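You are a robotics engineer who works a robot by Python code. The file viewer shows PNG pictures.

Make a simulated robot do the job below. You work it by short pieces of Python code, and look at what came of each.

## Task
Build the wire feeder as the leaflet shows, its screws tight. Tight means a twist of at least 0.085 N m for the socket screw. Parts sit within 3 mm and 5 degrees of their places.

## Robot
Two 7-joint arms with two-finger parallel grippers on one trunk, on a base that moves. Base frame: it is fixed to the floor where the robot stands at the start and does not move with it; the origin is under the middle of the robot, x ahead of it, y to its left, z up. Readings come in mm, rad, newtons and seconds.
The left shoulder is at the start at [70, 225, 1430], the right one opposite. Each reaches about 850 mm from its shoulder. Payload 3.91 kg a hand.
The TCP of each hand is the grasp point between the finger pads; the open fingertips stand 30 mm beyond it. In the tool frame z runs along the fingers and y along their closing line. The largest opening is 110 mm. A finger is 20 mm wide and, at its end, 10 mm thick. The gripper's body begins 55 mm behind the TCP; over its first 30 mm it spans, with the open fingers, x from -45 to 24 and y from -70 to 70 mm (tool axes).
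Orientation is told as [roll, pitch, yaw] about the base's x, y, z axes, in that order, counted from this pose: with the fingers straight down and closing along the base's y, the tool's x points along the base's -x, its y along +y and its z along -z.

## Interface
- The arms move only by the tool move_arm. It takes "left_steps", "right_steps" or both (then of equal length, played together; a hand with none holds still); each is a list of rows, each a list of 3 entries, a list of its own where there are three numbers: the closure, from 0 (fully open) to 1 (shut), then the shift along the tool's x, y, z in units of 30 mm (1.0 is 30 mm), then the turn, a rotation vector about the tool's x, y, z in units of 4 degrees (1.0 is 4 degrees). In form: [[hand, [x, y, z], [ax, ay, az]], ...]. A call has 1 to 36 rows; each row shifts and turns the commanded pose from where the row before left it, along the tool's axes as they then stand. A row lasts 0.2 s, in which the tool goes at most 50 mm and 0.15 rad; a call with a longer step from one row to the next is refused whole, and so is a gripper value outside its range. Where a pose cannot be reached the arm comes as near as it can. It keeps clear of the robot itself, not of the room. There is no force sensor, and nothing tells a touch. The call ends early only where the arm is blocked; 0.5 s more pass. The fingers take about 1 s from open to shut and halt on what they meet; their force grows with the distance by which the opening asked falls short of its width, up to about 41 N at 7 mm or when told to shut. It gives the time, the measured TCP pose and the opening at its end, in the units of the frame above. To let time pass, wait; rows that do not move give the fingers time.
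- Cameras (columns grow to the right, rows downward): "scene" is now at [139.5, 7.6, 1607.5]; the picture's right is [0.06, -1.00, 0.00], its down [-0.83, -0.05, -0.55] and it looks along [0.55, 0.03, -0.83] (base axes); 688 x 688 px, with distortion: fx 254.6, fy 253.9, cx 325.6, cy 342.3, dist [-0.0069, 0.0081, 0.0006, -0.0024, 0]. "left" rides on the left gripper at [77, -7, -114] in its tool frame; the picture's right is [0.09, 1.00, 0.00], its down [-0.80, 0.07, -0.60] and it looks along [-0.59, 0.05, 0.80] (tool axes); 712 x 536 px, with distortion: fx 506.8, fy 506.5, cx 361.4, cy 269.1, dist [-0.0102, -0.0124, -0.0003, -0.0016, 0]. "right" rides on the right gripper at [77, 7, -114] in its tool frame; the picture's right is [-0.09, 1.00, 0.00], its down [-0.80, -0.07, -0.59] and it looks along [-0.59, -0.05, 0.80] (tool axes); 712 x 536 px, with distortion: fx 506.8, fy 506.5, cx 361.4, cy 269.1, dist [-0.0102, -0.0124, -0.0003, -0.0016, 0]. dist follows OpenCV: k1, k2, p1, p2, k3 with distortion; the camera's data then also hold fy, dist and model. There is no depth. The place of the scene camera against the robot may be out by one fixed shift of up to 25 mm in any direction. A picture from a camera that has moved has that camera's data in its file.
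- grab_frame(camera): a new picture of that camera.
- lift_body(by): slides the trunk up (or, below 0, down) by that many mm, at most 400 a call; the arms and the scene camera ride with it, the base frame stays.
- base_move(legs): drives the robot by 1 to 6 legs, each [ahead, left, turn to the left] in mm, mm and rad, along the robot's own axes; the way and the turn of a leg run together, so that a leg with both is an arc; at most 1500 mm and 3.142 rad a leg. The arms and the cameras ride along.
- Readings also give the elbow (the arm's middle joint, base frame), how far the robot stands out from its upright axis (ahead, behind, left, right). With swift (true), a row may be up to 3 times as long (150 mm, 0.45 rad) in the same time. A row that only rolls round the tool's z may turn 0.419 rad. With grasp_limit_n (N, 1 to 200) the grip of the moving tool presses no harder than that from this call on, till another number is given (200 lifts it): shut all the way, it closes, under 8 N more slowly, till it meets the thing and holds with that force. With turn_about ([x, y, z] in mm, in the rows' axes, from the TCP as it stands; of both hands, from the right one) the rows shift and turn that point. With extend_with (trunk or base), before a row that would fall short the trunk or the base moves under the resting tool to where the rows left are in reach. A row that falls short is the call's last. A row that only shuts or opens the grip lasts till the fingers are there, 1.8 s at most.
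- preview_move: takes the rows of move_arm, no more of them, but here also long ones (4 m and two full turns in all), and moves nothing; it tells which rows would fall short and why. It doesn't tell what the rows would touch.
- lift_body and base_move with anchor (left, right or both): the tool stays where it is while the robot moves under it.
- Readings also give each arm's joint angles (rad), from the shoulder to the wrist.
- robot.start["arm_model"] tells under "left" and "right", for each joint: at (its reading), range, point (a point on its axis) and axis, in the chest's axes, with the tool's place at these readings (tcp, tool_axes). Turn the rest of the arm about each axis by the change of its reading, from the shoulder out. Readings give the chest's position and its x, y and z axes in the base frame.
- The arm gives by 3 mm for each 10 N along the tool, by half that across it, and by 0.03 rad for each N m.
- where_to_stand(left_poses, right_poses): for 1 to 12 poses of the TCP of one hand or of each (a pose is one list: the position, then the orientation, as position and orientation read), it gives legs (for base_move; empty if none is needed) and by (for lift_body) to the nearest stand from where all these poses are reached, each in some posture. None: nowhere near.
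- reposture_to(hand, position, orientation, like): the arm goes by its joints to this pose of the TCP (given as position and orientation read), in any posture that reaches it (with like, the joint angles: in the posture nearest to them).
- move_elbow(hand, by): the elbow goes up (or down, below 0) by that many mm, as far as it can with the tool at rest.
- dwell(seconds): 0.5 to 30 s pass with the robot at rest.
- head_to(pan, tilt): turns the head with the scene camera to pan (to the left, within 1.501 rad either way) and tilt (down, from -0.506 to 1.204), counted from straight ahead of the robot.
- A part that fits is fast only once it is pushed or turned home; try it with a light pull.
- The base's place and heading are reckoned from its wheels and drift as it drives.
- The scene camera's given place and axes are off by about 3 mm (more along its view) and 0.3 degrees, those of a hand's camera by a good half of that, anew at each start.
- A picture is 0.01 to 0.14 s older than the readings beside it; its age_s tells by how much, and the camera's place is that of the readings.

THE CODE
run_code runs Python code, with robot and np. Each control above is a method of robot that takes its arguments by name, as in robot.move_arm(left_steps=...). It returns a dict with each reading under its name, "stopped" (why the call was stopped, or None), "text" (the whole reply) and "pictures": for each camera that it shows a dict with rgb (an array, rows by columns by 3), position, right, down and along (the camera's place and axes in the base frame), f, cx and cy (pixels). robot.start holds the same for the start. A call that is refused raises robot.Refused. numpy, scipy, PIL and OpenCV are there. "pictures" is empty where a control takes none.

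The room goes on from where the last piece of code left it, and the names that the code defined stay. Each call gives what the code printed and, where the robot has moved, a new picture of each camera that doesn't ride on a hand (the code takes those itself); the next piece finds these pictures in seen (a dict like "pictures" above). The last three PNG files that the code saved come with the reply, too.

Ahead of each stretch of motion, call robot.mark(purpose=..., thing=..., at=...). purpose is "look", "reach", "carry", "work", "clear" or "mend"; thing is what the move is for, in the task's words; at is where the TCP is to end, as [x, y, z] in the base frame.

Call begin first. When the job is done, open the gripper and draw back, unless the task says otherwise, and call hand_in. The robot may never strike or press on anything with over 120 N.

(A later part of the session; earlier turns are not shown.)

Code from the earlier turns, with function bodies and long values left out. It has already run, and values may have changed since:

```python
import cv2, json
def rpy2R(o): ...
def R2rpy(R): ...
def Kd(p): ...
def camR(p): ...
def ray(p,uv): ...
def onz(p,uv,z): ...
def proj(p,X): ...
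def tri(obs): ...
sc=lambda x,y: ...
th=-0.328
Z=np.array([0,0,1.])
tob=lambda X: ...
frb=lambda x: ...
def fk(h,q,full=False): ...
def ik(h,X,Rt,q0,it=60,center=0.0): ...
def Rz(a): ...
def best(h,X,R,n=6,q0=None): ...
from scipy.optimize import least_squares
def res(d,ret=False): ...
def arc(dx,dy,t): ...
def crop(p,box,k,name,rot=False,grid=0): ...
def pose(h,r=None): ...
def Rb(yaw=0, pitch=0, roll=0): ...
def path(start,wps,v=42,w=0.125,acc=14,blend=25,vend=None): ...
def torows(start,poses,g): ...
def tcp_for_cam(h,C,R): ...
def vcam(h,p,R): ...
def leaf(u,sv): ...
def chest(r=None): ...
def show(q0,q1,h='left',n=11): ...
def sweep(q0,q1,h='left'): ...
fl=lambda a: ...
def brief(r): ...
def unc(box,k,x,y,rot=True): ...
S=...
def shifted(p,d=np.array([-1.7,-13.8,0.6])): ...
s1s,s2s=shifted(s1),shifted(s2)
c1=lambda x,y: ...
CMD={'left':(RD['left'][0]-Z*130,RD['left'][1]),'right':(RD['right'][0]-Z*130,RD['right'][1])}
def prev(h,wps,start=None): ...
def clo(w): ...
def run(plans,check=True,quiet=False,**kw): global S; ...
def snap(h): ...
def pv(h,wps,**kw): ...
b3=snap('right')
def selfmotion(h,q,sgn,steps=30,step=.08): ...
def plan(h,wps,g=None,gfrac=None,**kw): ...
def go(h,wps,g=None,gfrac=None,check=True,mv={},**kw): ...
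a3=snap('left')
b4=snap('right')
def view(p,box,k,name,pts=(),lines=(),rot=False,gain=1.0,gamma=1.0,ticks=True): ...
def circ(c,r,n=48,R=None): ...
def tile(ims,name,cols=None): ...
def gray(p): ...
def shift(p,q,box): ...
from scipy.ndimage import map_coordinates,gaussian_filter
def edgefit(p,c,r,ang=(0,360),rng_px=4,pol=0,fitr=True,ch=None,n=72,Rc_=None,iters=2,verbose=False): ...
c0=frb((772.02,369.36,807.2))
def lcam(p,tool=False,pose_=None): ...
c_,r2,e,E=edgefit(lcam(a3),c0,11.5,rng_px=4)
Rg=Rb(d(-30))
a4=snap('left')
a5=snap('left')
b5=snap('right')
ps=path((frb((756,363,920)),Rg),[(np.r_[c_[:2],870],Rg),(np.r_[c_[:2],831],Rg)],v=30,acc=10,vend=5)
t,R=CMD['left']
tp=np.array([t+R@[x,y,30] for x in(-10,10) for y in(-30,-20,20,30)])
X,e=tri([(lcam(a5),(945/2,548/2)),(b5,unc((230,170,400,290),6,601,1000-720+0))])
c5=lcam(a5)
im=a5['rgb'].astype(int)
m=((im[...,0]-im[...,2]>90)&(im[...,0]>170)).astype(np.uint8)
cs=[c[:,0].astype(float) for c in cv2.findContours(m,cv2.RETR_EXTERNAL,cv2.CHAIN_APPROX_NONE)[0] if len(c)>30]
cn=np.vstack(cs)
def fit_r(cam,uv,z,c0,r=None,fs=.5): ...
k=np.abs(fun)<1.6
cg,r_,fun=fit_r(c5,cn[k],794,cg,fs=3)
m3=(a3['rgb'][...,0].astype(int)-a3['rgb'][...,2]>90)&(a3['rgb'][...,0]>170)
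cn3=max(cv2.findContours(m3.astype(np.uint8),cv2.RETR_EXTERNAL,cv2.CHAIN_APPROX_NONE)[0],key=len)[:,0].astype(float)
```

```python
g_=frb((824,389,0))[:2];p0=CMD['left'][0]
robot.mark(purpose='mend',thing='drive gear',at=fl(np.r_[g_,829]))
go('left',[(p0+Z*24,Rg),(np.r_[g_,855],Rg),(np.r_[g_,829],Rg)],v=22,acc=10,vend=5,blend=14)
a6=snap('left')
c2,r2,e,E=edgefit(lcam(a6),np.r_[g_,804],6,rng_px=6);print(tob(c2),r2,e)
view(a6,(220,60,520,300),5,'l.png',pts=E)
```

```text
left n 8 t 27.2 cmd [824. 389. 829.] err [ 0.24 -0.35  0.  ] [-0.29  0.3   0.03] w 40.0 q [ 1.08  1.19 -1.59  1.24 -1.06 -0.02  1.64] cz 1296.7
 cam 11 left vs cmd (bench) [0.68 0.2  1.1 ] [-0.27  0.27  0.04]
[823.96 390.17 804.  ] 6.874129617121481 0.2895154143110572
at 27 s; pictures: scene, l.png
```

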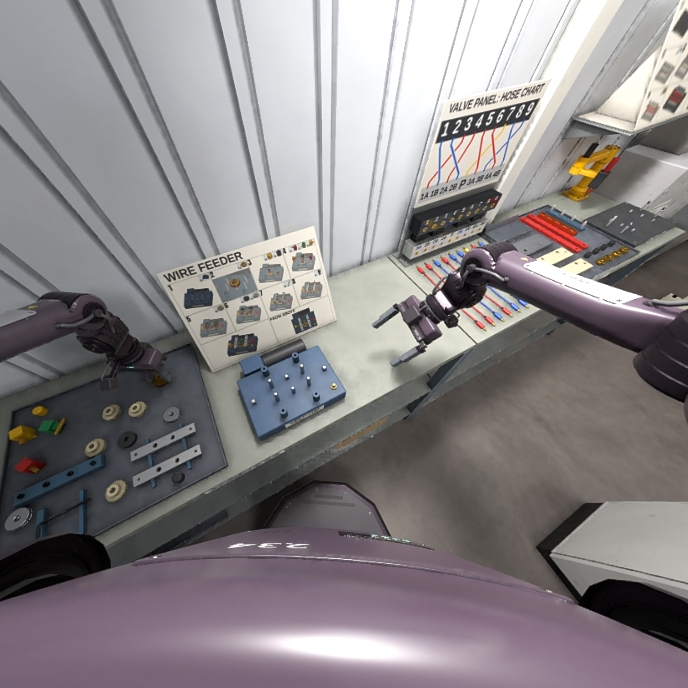

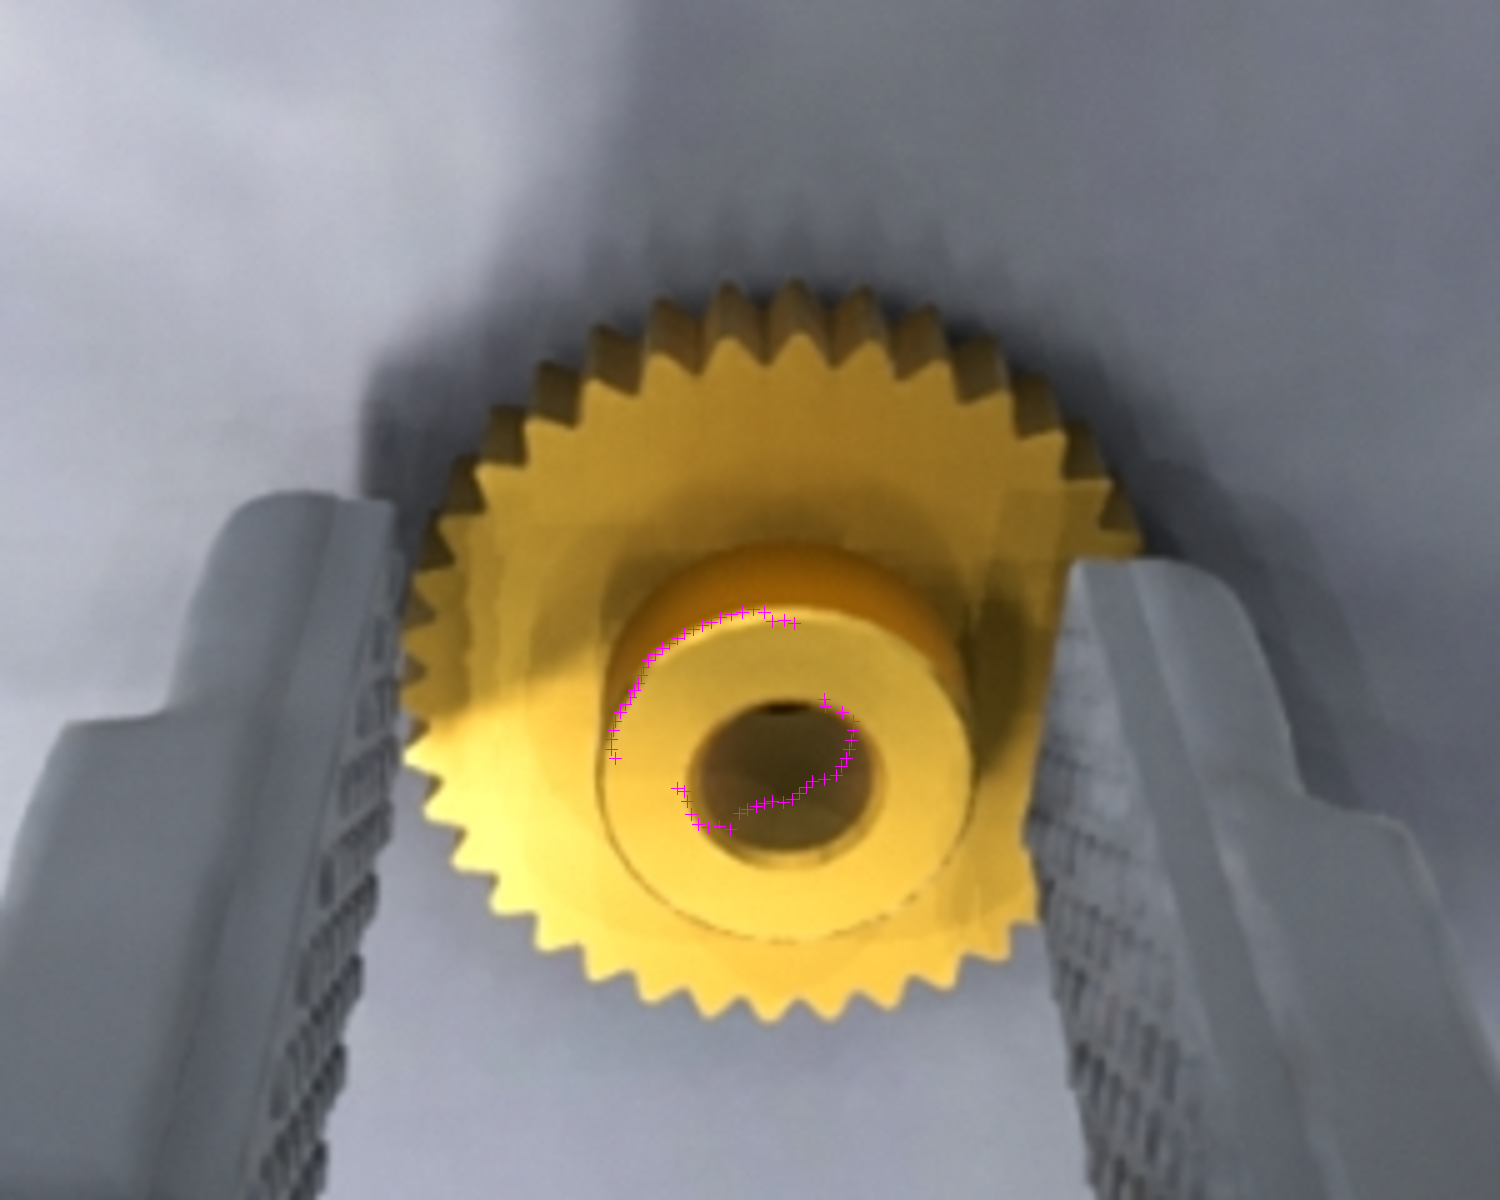

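```python
for z in(795,798,801,804,807):
    out=[]
    for p,uv in((a3,(389.3,132.8)),(a6,(220+787/5-.5,60+782/5-.5))):
        c=lcam(p);X=onz(c,uv,z);D=np.linalg.norm(X-c['position']);r0=(25.2 if p is a3 else 37)*((X-c['position'])@c['along'])/507
        o=edgefit(c,X,r0,rng_px=2.5,ang=[(-150,90)],pol=0);out.append((tob(o[0]),round(o[1],2),round(o[2],2)))
    print(z,out)
im=a6['rgb'].astype(int)
view(a6,(220,60,520,300),5,'l.png',pts=o[3])
# mat texture check between a5 and a6: did g2 / roll keep their places?
for p in (a3,a5,a6):
    c=lcam(p);print(proj(c,frb((762.5,461,803))),tob(c['position']))
view(a6,(0,0,712,400),2,'r.png')
```

```text
795 [(array([776.12, 367.8 , 795.  ]), np.float64(11.92), 0.06), (array([834.16, 388.69, 795.  ]), np.float64(12.54), 0.07)]
798 [(array([774.98, 368.14, 798.  ]), np.float64(11.77), 0.06), (array([832.52, 389.34, 798.  ]), np.float64(12.28), 0.07)]
801 [(array([773.85, 368.48, 801.  ]), np.float64(11.62), 0.06), (array([830.89, 390.  , 801.  ]), np.float64(12.03), 0.07)]
804 [(array([772.71, 368.82, 804.  ]), np.float64(11.47), 0.06), (array([829.25, 390.65, 804.  ]), np.float64(11.77), 0.07)]
807 [(array([771.57, 369.16, 807.  ]), np.float64(11.32), 0.06), (array([827.61, 391.31, 807.  ]), np.float64(11.51), 0.07)]
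[[583.01  21.56]] [ 686.06  394.66 1032.7 ]
[[667.89  41.86]] [701.49 400.87 943.7 ]
[[ 548.86 -152.2 ]] [754.06 420.66 941.7 ]
at 27 s; pictures: l.png, r.png
```

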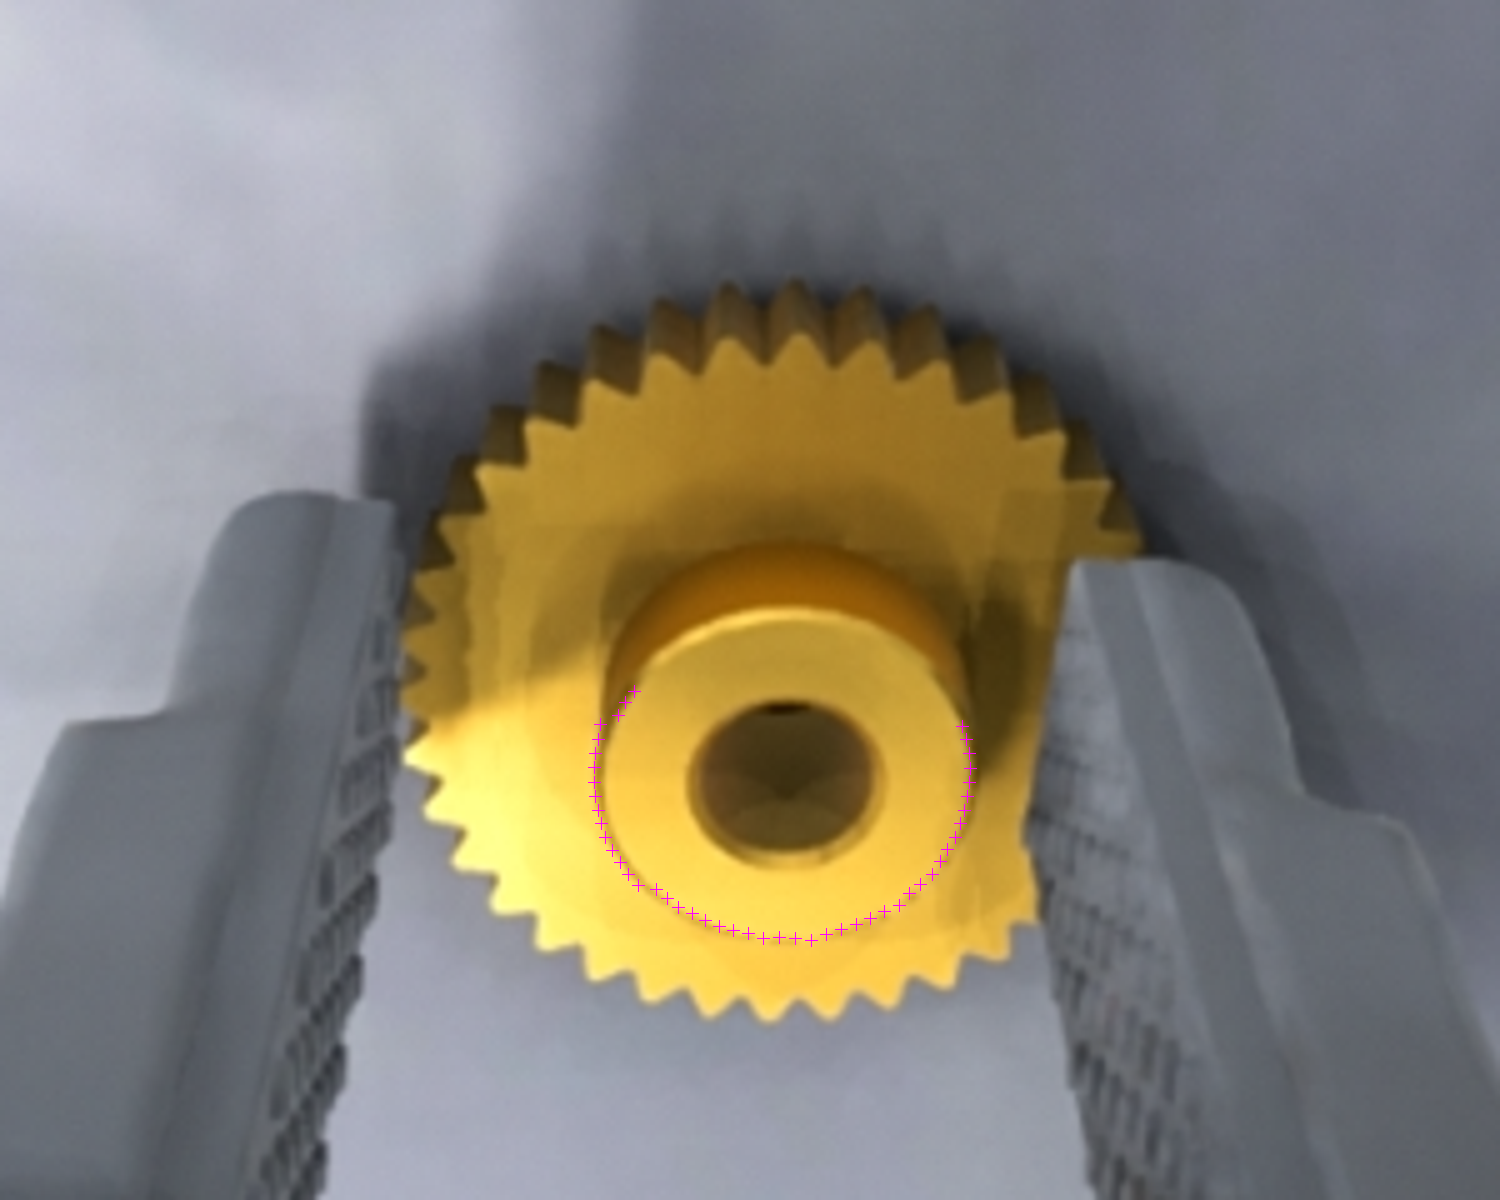

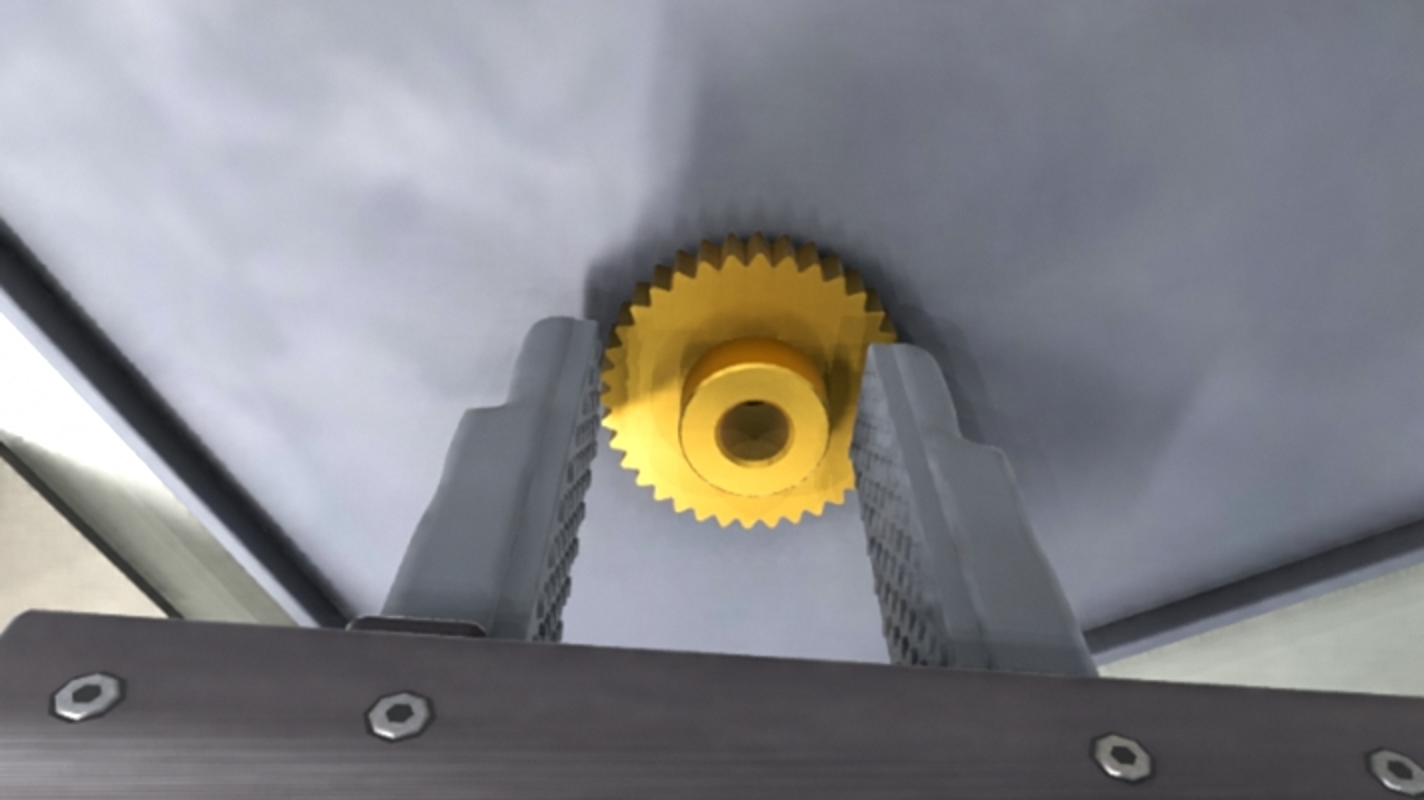

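```python
b6=snap('right');a7=snap('left')
print(shift(a4,a5,(400,230,545,330)),shift(a6,a7,(310,110,440,265)))
tile([view(b,(270,205,350,265),12,None,rot=True,gamma=.7) for b in(b5,b6)],'r.png',cols=1)
def outline(cam,c,r,ang,n=720,wd=2.5):
    """sub-pixel outline of a toothed rim as radius(angle) on the plane z=c[2]"""
    img=cam['rgb'].astype(float);a=np.radians(np.concatenate([np.arange(x,y,360/n) for x,y in ang]))
    v=np.c_[np.cos(a+th),np.sin(a+th),0*a];rr=np.arange(r-wd,r+wd,.04);E=[]
    for vi in v:
        uv=proj(cam,c+rr[:,None]*vi)
        pr=np.stack([map_coordinates(img[...,k],[uv[:,1],uv[:,0]],order=1) for k in range(3)],1)
        a0,a1=pr[:8].mean(0),pr[-8:].mean(0);s_=(pr-a0)@(a1-a0)/((a1-a0)@(a1-a0)+1e-9)
        i=np.argmax(s_>.5);E.append(uv[i])
    return np.array(E)
def fitgear(cam,E,z,c0,nt):
    Xs=np.array([onz(cam,e,z) for e in E])
    def fn(x):
        an=np.arctan2(Xs[:,1]-x[1],Xs[:,0]-x[0])-th
        return np.hypot(Xs[:,0]-x[0],Xs[:,1]-x[1])-x[2]-x[3]*np.cos(nt*an)-x[4]*np.sin(nt*an)
    f=least_squares(fn,[c0[0],c0[1],23,0,0],loss='soft_l1',f_scale=.2)
    return np.r_[f.x[:2],z],f.x[2],np.hypot(*f.x[3:5]),np.degrees(np.arctan2(f.x[4],f.x[3]))/nt,np.median(np.abs(f.fun))
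E3=outline(lcam(a3),frb((772,369,797)),24,[(-180,180)])
E6=outline(lcam(a6),frb((828,391,797)),24,[(-110,10),(90,230)])
for z in(791,794,797,800):
    for cm,E,c_ in((lcam(a3),E3,frb((772,369,797))),(lcam(a6),E6,frb((828,391,797)))):
        o=fitgear(cm,E,z,c_,36);print(z,tob(o[0]),np.array(o[1:]))
view(a6,(280,90,480,290),6,'l.png',lines=[E6])
```

```text
cam 12 right vs cmd (bench) [-0.9  -0.39 -1.3 ] [ 0.02  0.4  -0.25]
 cam 13 left vs cmd (bench) [0.68 0.2  1.1 ] [-0.27  0.27  0.04]
(array([-0.,  0.], dtype=float32), 0.9999096187697047) (array([-0.  ,  0.01], dtype=float32), 0.9999468838808024)
791 [774.02 368.39 791.  ] [24.84  0.93  5.    0.06]
791 [831.09 390.25 791.  ] [25.1   0.97  3.64  0.06]
794 [772.93 368.72 794.  ] [24.53  0.92  5.    0.06]
794 [829.56 390.86 794.  ] [24.6   0.95  3.64  0.06]
797 [771.84 369.05 797.  ] [24.22  0.91  5.    0.06]
797 [828.03 391.46 797.  ] [24.1   0.93  3.64  0.06]
800 [770.75 369.37 800.  ] [23.91  0.89  5.    0.06]
800 [826.49 392.07 800.  ] [23.6   0.91  3.64  0.06]
at 27 s; pictures: r.png, l.png
```

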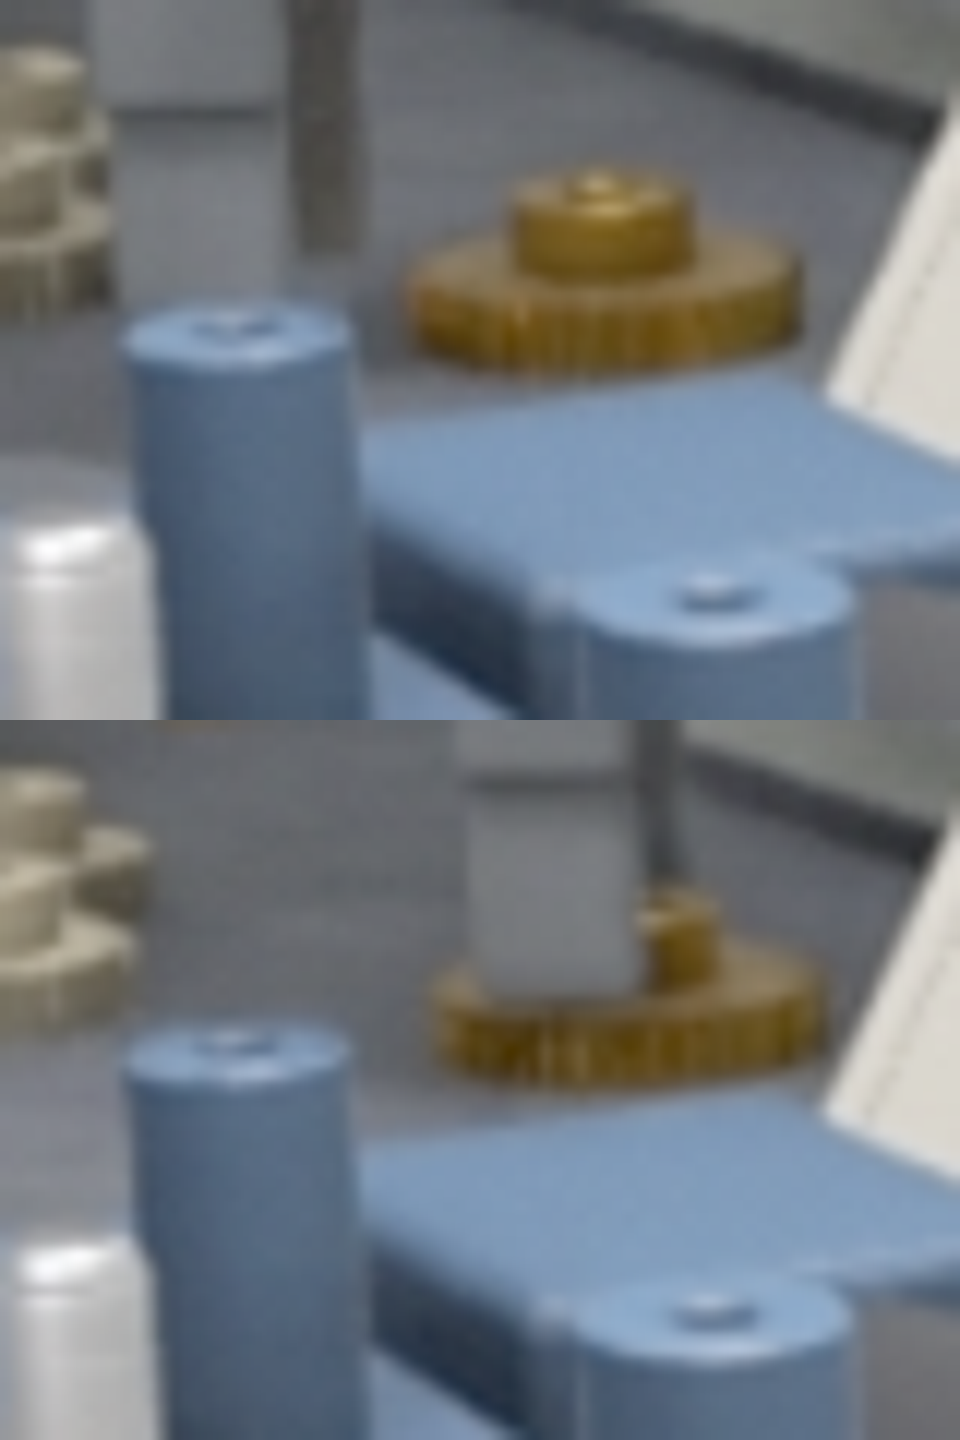

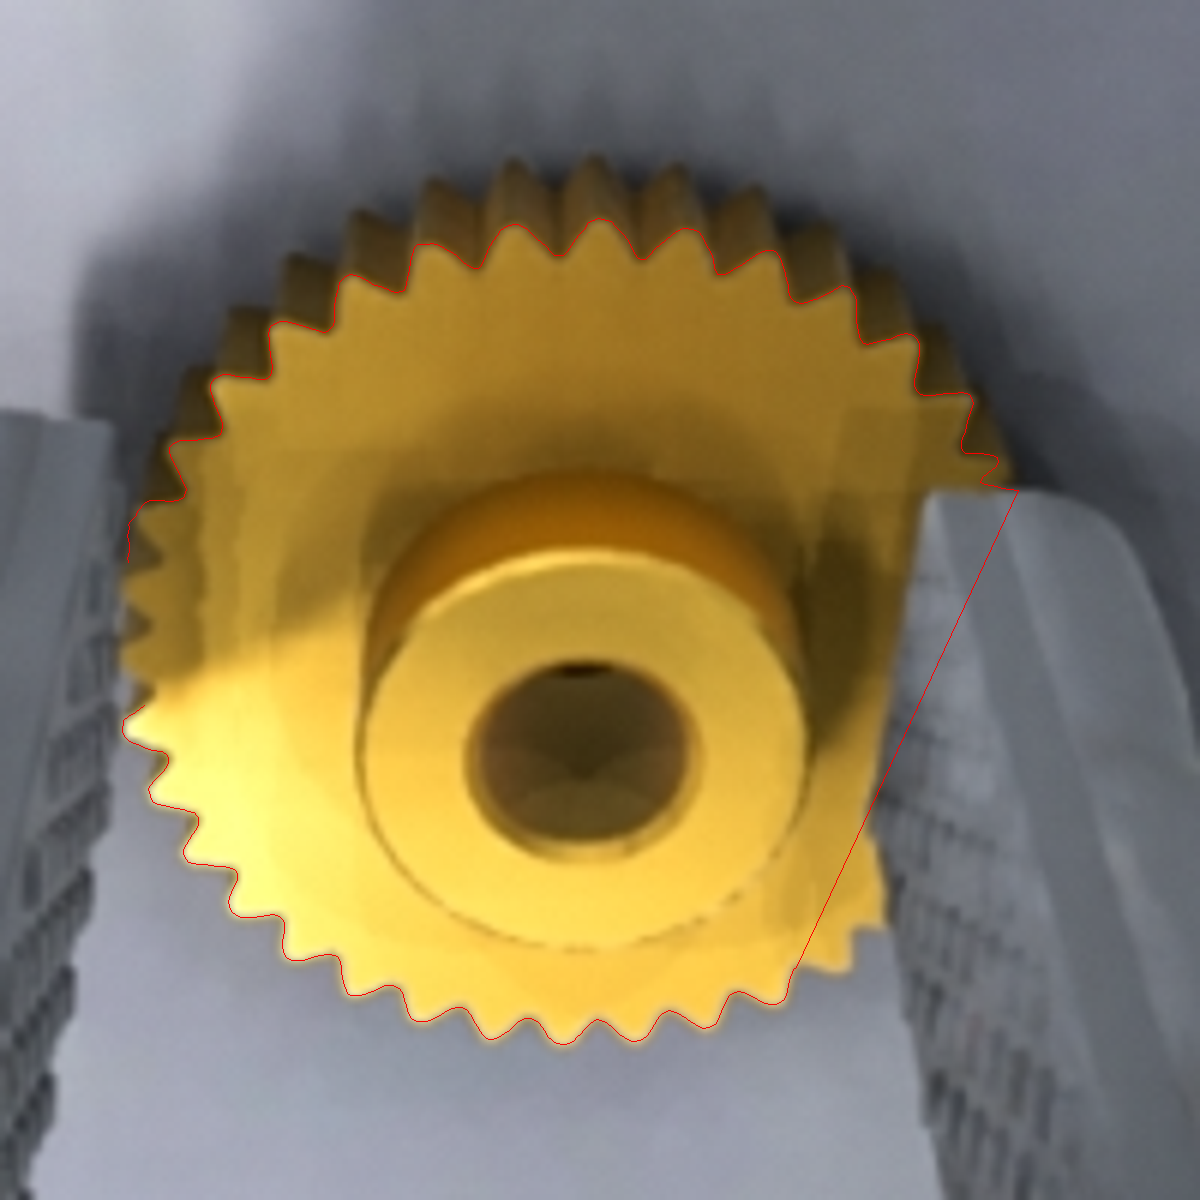

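```python
c2s=lambda x,y:(x/5-.5,330+y/5-.5)
bb=lambda x,y:unc((150,0,600,350),4,x,y)
for k,a,b in[('shaft',(1465,290),(768,548)),('FL',(1379,320),(722,452)),('BL',(1348,254),(899,429)),('FR',(1542,241),(814,543)),('BR',(1508,180),(1023,513)),('pFR',(1581,321),(576,634)),('pBR',(1475,127),(1239,539))]:
    X,e=tri([(s2s,c2s(*a)),(b3,bb(*b))]);print(k,tob(X),e)
def grip(h,w,pre=None,limit=None,hold=0,**kw):
    ps,gs=plan(h,pre,**kw) if pre else ([],[])
    last=ps[-1] if ps else CMD[h]
    ps=list(ps)+[last]*(1+hold);gs=list(gs)+[clo(w)]*(1+hold)
    return run({h:(ps,gs)},**({'grasp_limit_n':limit} if limit else {}))
g_=frb((829.1,391,826.8))
robot.mark(purpose='reach',thing='drive gear',at=fl(g_))
grip('left',0,pre=[(g_,Rg)],v=10,acc=6)
a8=snap('left')
view(a8,(220,60,520,300),5,'l.png')
```

```text
shaft [592.1   63.64 857.49] [8.426098247187968, 8.426098247187925]
FL [591.81 109.74 868.41] [7.931996017252206, 7.9319960172522865]
BL [632.89 110.25 868.54] [7.290904474376814, 7.29090447437683]
FR [593.08  17.45 869.56] [8.06280858398933, 8.062808583989318]
BR [633.05  17.8  869.91] [6.953141187016672, 6.953141187016706]
pFR [548.96  18.33 858.98] [9.421387803800176, 9.421387803800265]
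pBR [676.48  18.54 859.5 ] [5.587817729691983, 5.587817729692078]
left n 3 t 28.8 cmd [829.1 391.  826.8] err [-0.04  0.56 -1.  ] [ 0.21  0.14 -0.02] w 23.0 q [ 1.08  1.17 -1.59  1.21 -1.06 -0.02  1.63] cz 1296.7
 cam 14 left vs cmd (bench) [ 0.06 -0.38  1.2 ] [0.03 0.04 0.03]
at 29 s; pictures: scene, l.png
```

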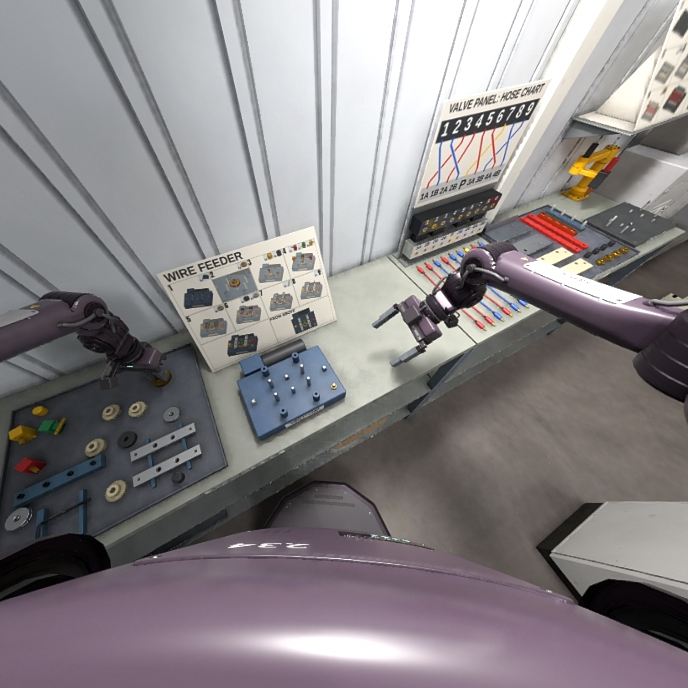

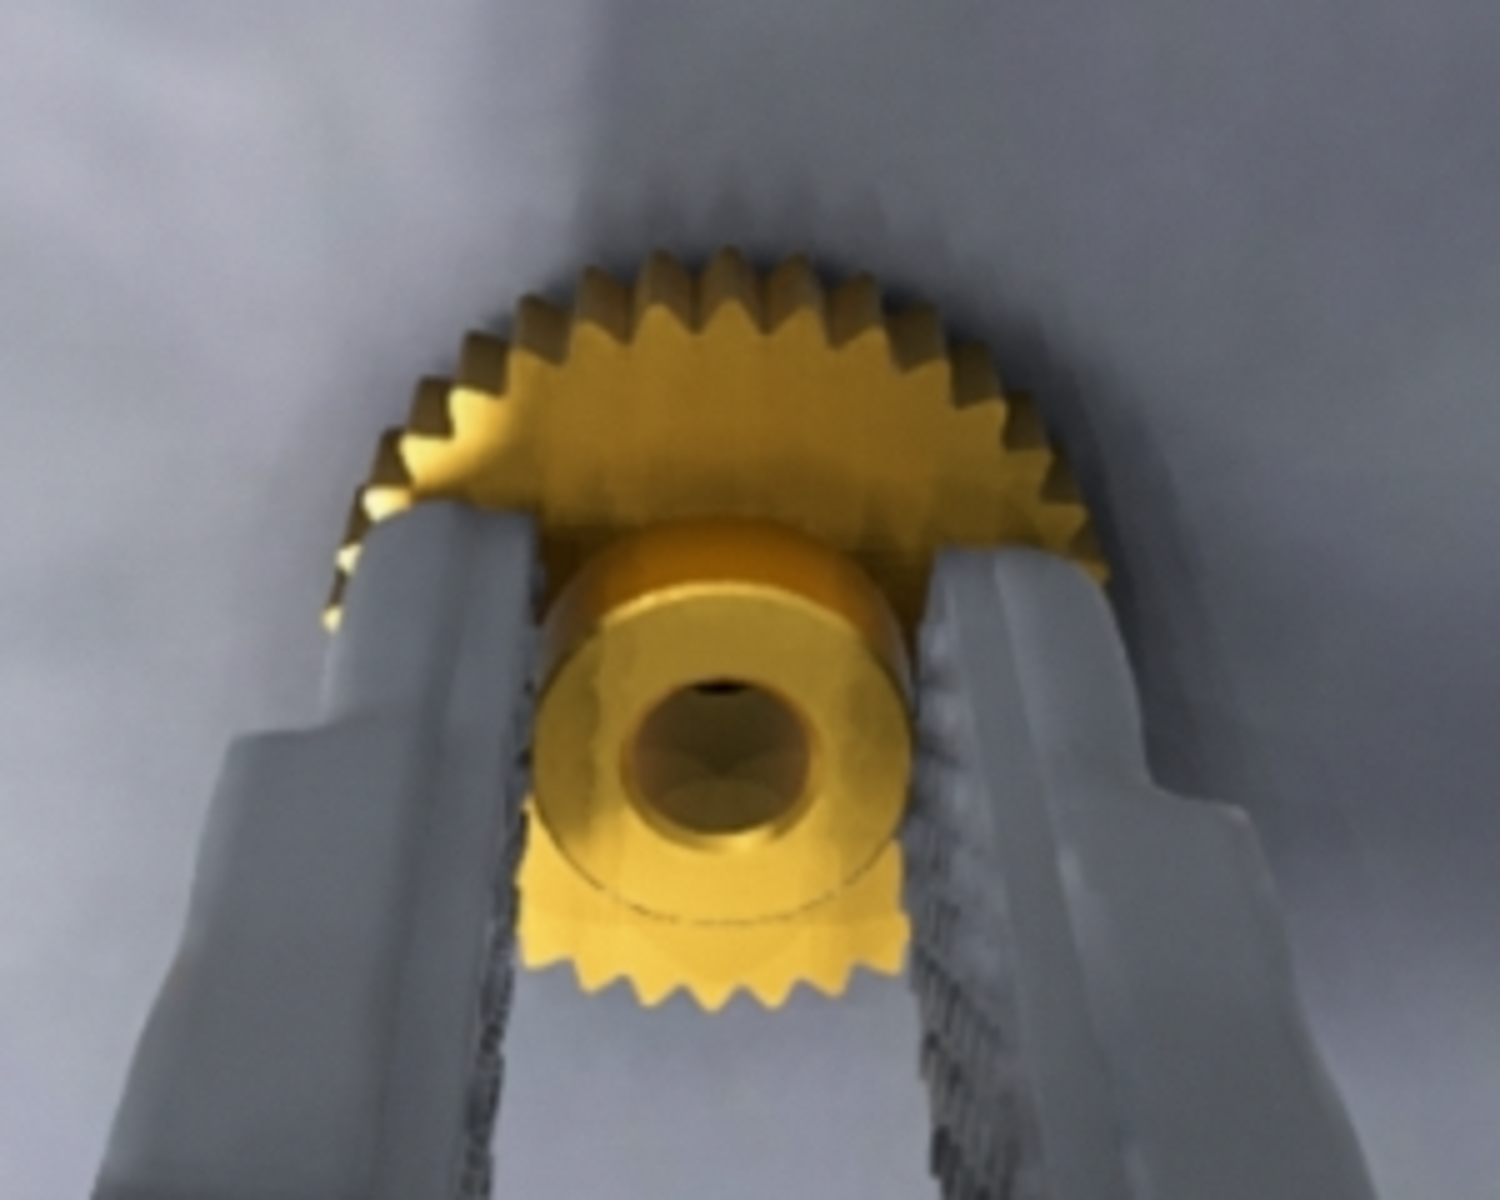

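```python
hv=frb((600,64,950));p0=CMD['left'][0]
robot.mark(purpose='carry',thing='drive gear',at=fl(frb((600,64,868))))
go('left',[(p0+Z*45,Rg),(frb((740,290,945)),Rg),(hv,Rg)],blend=50)
a9=snap('left');b9=snap('right')
view(a9,(100,0,640,340),3,'l.png');view(b9,(280,100,520,340),5,'r.png',rot=True)
```

```text
left n 14 t 32.7 cmd [600.  64. 950.] err [ 1.36 -0.06 -0.6 ] [-0.14  0.21  0.03] w 23.0 q [ 1.57  0.56 -1.85  1.89 -1.3  -0.09  2.9 ] cz 1299.1
 cam 15 left vs cmd (bench) [0.34 1.37 1.4 ] [-0.15  0.1   0.11]
 cam 16 right vs cmd (bench) [ 0.24 -1.58 -1.8 ] [ 0.19  0.15 -0.15]
at 33 s; pictures: scene, l.png, r.png
```

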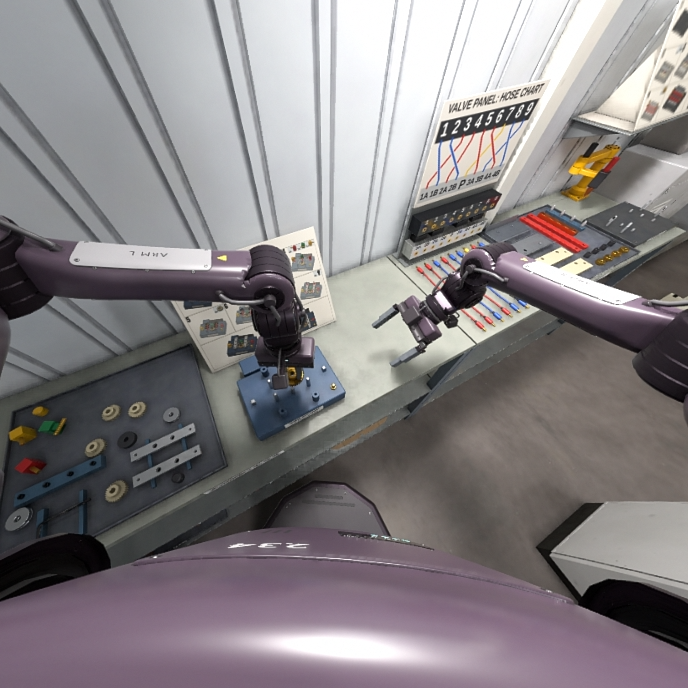

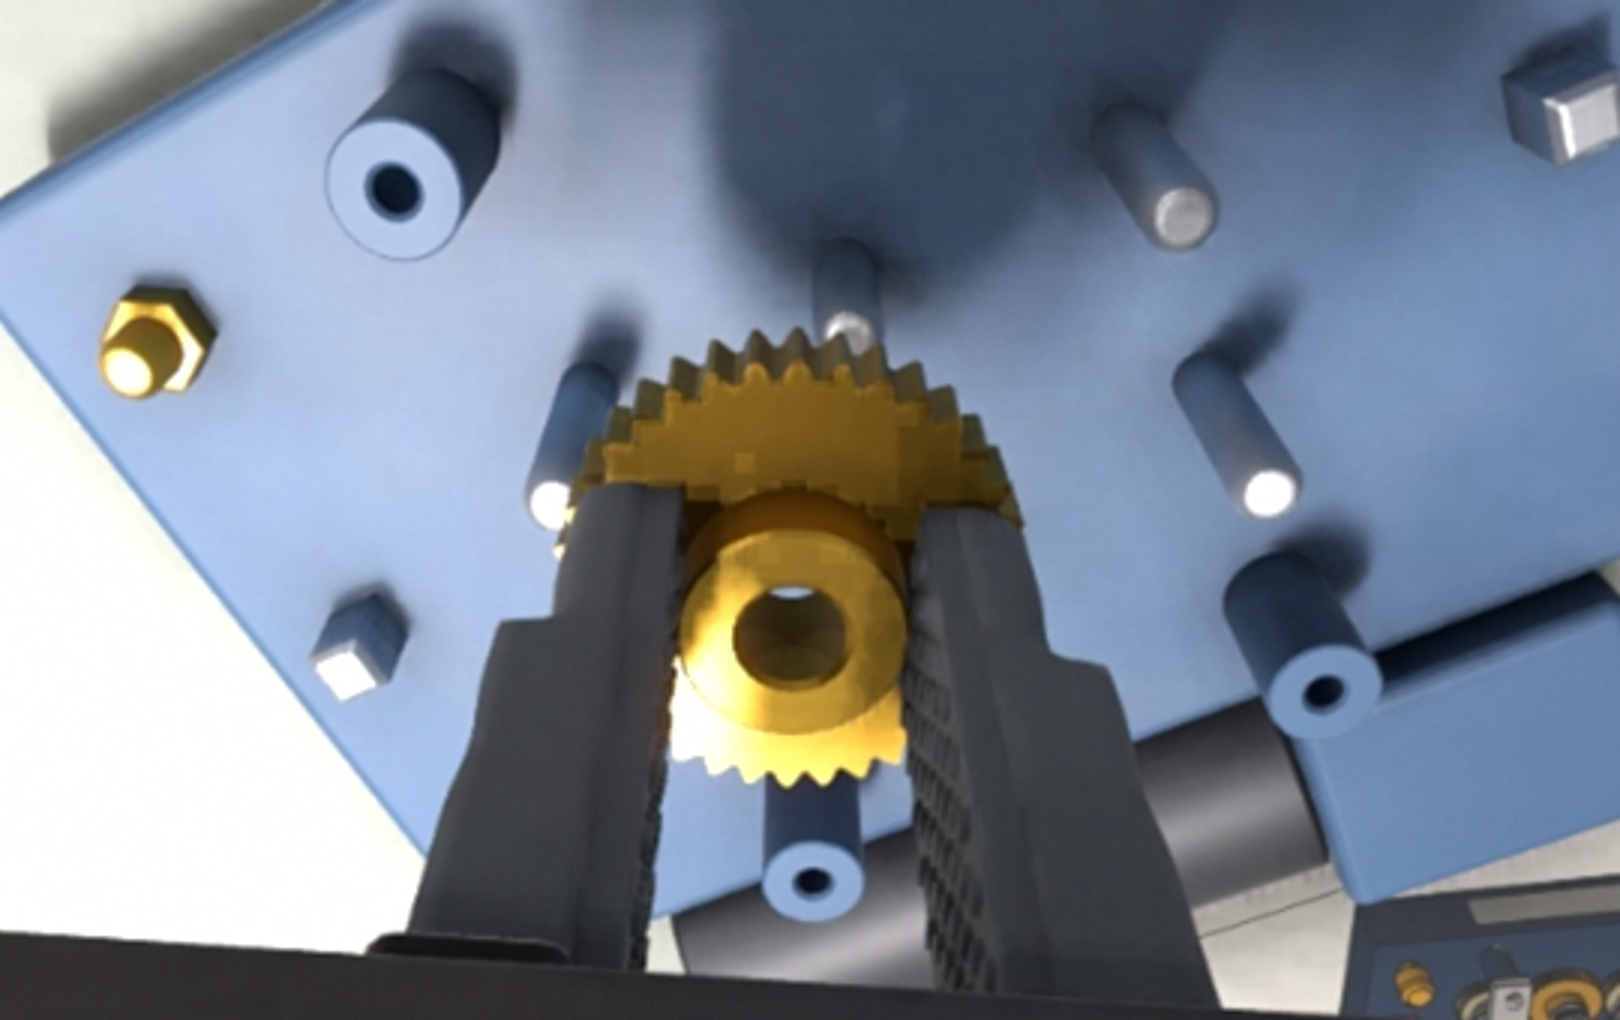

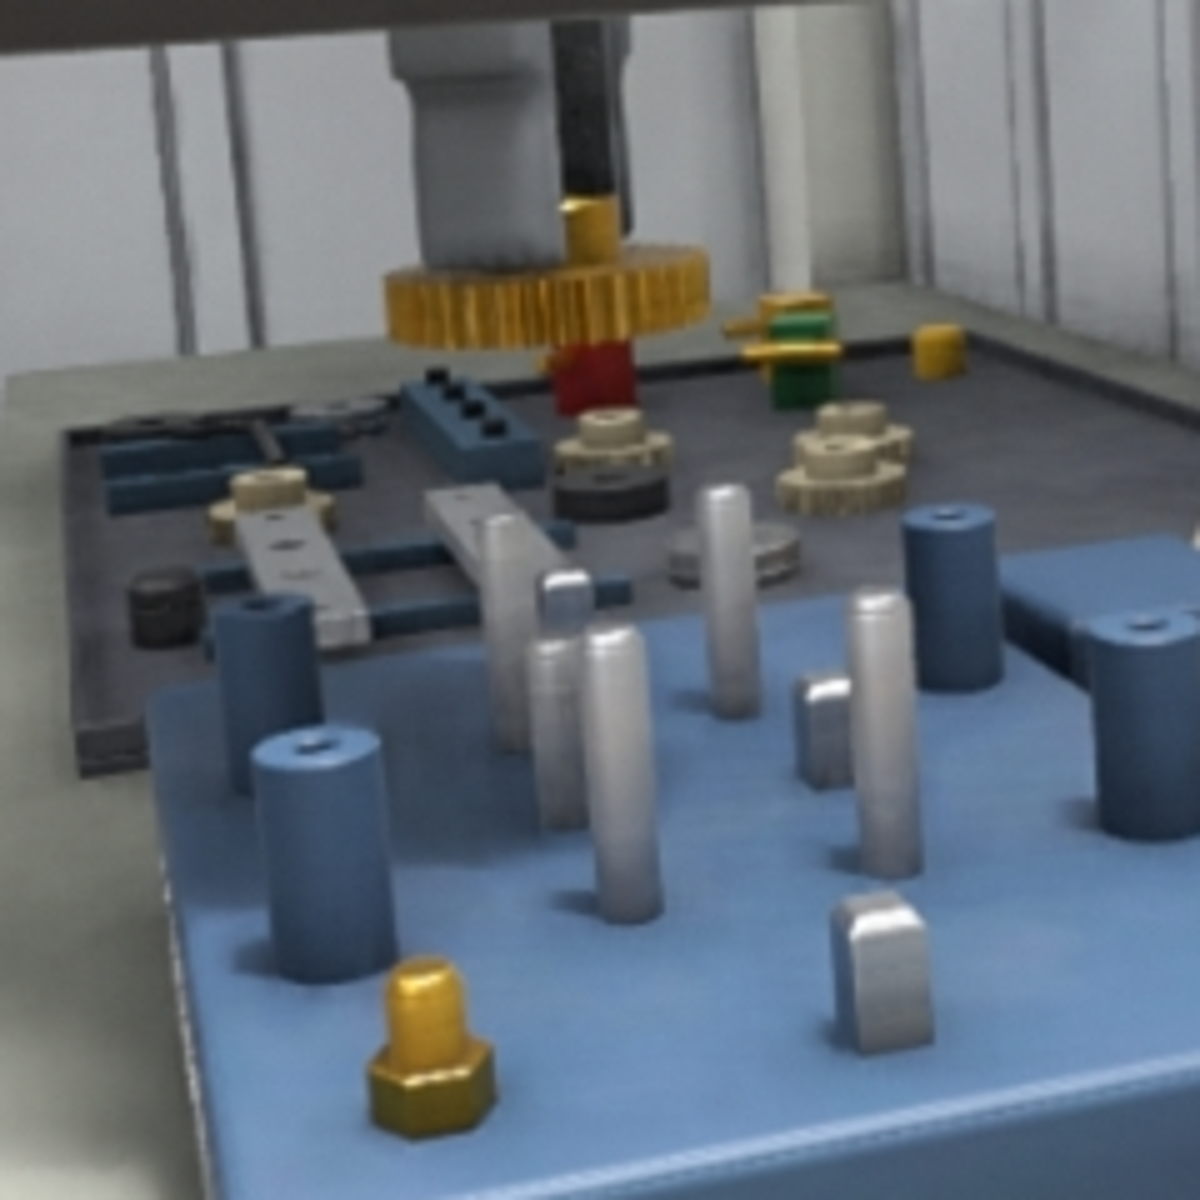

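```python
LP=dict(pFR=(394,189),pBL=(1323,691),pBR=(813,880),FL=(1184,216),BL=(1269,494),FR=(552,503),shaft=(848,333),nip=(129,373),pegR=(343,674),pegL=(1594,122))
RP=dict(pFR=(316,745),pFL=(262,604),pBL=(949,516),pBR=(1148,625),FL=(503,518),BL=(724,490),FR=(612,631),BR=(878,597),shaft=(556,642),nip=(424,965),pegR=(877,900),pegL=(565,574),pegC=(823,680))
LP={k:unc((100,0,640,340),3,*v,rot=False) for k,v in LP.items()};RP={k:unc((280,100,520,340),5,*v) for k,v in RP.items()}
c9=lcam(a9)
for k in LP:
    X,e=tri([(c9,LP[k]),(b9,RP[k])]);print(k,tob(X),round(e[0],2))
    if k in('pFR','pBL','pBR'):
        for r_ in(3.7,9):
            o=edgefit(c9,onz(c9,LP[k],X[2]),r_,rng_px=3);print('   ',tob(o[0]),round(o[1],2),round(o[2],2),proj(c9,o[0])[0]-LP[k])
# held gear
t,R=CMD['left']
E9=outline(c9,t-Z*31.7,24.4,[(-62,2),(100,200)])
for dz in(30,31,32,33):
    o=fitgear(c9,E9,t[2]-dz,t,36);print(dz,R.T@(o[0]-t),np.array(o[1:]))
gc=fitgear(c9,E9,t[2]-31.7,t,36)[0]
view(b9,(360,250,460,320),12,'r.png',rot=True,lines=[proj(b9,circ(gc+Z*dz,rr)) for dz,rr in((0,25.3),(-9.5,25.3),(9.2,11.5))])
```

```text
pFR [556.53  28.34 858.76] 1.0
    [555.92  28.08 858.76] 3.63 0.05 [-0.14  1.35]
    [555.77  28.42 858.76] 8.35 0.05 [0.39 0.56]
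pBL [683.19 118.81 858.63] 1.47
    [681.65 118.94 858.63] 3.01 0.07 [0.2  0.43]
    [681.99 119.02 858.63] 8.83 0.06 [0.52 0.92]
pBR [684.57  29.2  858.21] 1.61
    [682.87  29.58 858.21] 2.99 0.1 [-0.08  0.5 ]
    [683.18  29.52 858.21] 8.75 0.06 [0.07 0.95]
FL [598.99 118.2  869.13] 1.02
BL [640.04 118.31 869.17] 1.16
FR [599.92  28.06 869.28] 1.54
shaft [599.2   73.34 856.9 ] 1.25
nip [563.55 -26.08 845.02] 1.01
pegR [621.   -28.3  844.21] 1.61
pegL [619.07 175.38 843.89] 1.01
30 [ 0.83  0.51 30.  ] [25.18  0.61  1.9   0.42]
31 [ 0.3   0.57 31.  ] [25.35  0.61  1.9   0.42]
32 [-0.23  0.63 32.  ] [25.53  0.62  1.89  0.42]
33 [-0.75  0.68 33.  ] [25.7   0.62  1.89  0.42]
at 33 s; pictures: r.png
```

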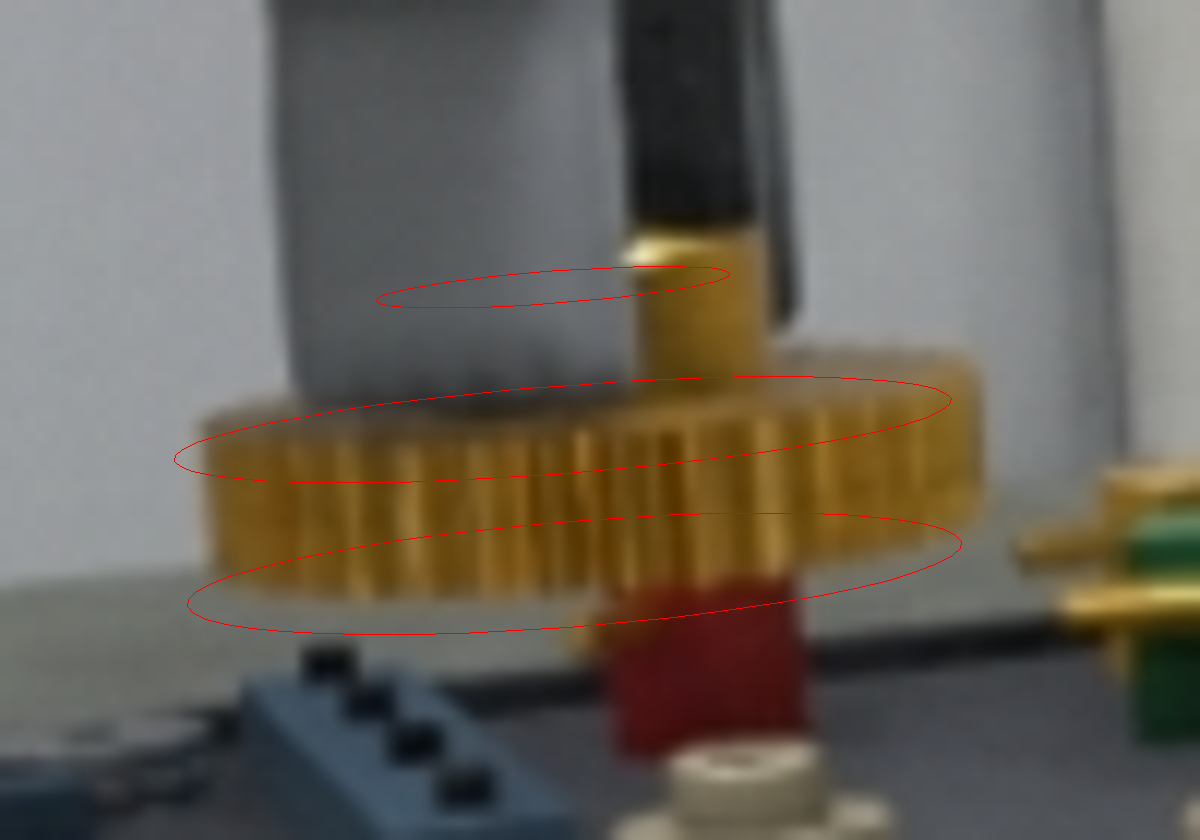

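```python
c8=lcam(a8);t8,R8=a8['cmd']
E8=outline(c8,t8-Z*31.7,24.4,[(-58,0),(100,200)])
for dz in(31,31.7,32.5):
    o=fitgear(c8,E8,t8[2]-dz,t8,36);print(dz,R8.T@(o[0]-t8),np.array(o[1:]))
print(shift(a8,a9,(335,165,395,235)))
for p in(a8,a9):
    t,R=p['cmd'];o=edgefit(lcam(p),t-Z*22.3,11.5,rng_px=2.5,ang=[(-100,40),(100,200)]);print(R.T@(o[0]-t),o[1:3])
gc=t+R@[0,0.2,31.7]
def rcam(p,dv):
    c=dict(p);c['position']=p['position']+frb(dv);return c
view(b9,(360,250,460,320),12,'r.png',rot=True,lines=[proj(rcam(b9,(-1.8,0,-2.7)),circ(gc+Z*dz,rr)) for dz,rr in((0,25.3),(-10,25.3),(9.5,11.5))])
LP['pFR']=np.array(LP['pFR'])+[.3,.7];LP['pBL']=np.array(LP['pBL'])+[.4,.7];LP['pBR']=np.array(LP['pBR'])+[0,.7]
def hmodel(x):
    n0,u0,ya,du,dn,dpf,dpb,zp,zpin,zs=x[:10]
    loc=dict(shaft=(0,0,zs),FL=(0,du,zpin),FR=(0,-du,zpin),BL=(dn,du,zpin),BR=(dn,-du,zpin),pFL=(-dpf,du,zp),pFR=(-dpf,-du,zp),pBL=(dn+dpf,du,zp),pBR=(dn+dpf,-du,zp),
      pegL=(dn/2,x[10],x[11]),pegR=(dn/2,-x[10],x[11]),pegC=(x[12],0,x[11]),nip=(x[13],x[14],x[15]))
    return {k:frb(Rz(ya)@np.array(v)+[n0,u0,0]) for k,v in loc.items()}
def hres(x):
    H=hmodel(x);rc=rcam(b9,x[16:19]);r=[]
    for k,v in LP.items(): r+=list((proj(c9,H[k])[0]-v)*(2 if k[0]=='p' and k[1]!='e' else 1))
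    for k,v in RP.items(): r+=list(proj(rc,H[k])[0]-v)
    r+=[(x[16]+1.8)/.5,x[17]/1.5,(x[18]+2.7)/.3,x[6]]
    return np.array(r)
f=least_squares(hres,[599,73,0,45,41,43,0,856,866,854,102,841,45,-36,-99,842,-1.8,0,-2.7]);print(f.x,np.degrees(f.x[2]));print(f.fun)
HX=f.x;H=hmodel(HX);RC=rcam(b9,HX[16:19])
for k in H:print(k,tob(H[k]))
for k,uv,r_ in(('FR',(630,922),4.7),('BR',(891,877),4.7),('shaft',(566,828),4.7),('BL',(734,718),4.7),('pFR',(335,982),9)):
    o,v=ray(RC,unc((280,100,520,340),5,*uv));D=np.linalg.norm((H[k]-o)[:2])-r_;print(k,(o+v*D/np.linalg.norm(v[:2]))[2])
```

```text
31 [-0.49 -0.09 31.  ] [24.43  0.91  3.69  0.06]
31.7 [-0.86 -0.05 31.7 ] [24.55  0.92  3.69  0.06]
32.5 [-1.29 -0.01 32.5 ] [24.68  0.92  3.69  0.06]
(array([-0.36,  2.01], dtype=float32), 0.7305277614601451)
[-0.82 -0.15 22.3 ] (np.float64(11.83265561201013), 0.0797390847772963)
[-1.02 -0.08 22.3 ] (np.float64(11.942011448309888), 0.05235232764472464)
[ 598.9    73.22    0.01   45.17   41.51   43.34    0.    856.57  866.99  854.36  102.55  841.94   44.83  -37.03 -100.03  842.85   -1.6    -0.23
   -2.66] 0.5618025437089492
[-0.27 -0.27 -0.1  -0.17 -0.58  0.09 -0.39 -0.38  0.41 -0.1   1.27  0.05  0.22  0.37  0.01  0.02  0.41  0.78 -0.22 -0.19 -0.13  0.3  -0.58  0.03
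 -0.26 -0.04  0.09  0.06 -0.01  0.32 -0.33  0.15  0.62 -0.2  -0.17  0.32 -0.12 -0.26  0.02 -0.01  0.04 -0.69 -0.04  0.56  0.03  0.19  0.41 -0.16
  0.14  0.  ]
shaft [598.9   73.22 854.36]
FL [598.46 118.39 866.99]
FR [599.35  28.05 866.99]
BL [639.97 118.8  866.99]
BR [640.86  28.45 866.99]
pFL [555.12 117.96 856.57]
pFR [556.01  27.62 856.57]
pBL [683.32 119.22 856.57]
pBR [684.2   28.88 856.57]
pegL [618.66 175.96 841.94]
pegR [620.67 -29.12 841.94]
pegC [643.73  73.66 841.94]
nip [562.86 -27.17 842.85]
FR 824.3780788569469
BR 824.4843475447847
shaft 824.4992208657447
BL 824.8261646752792
pFR 824.4849250884401
at 33 s; pictures: r.png
```

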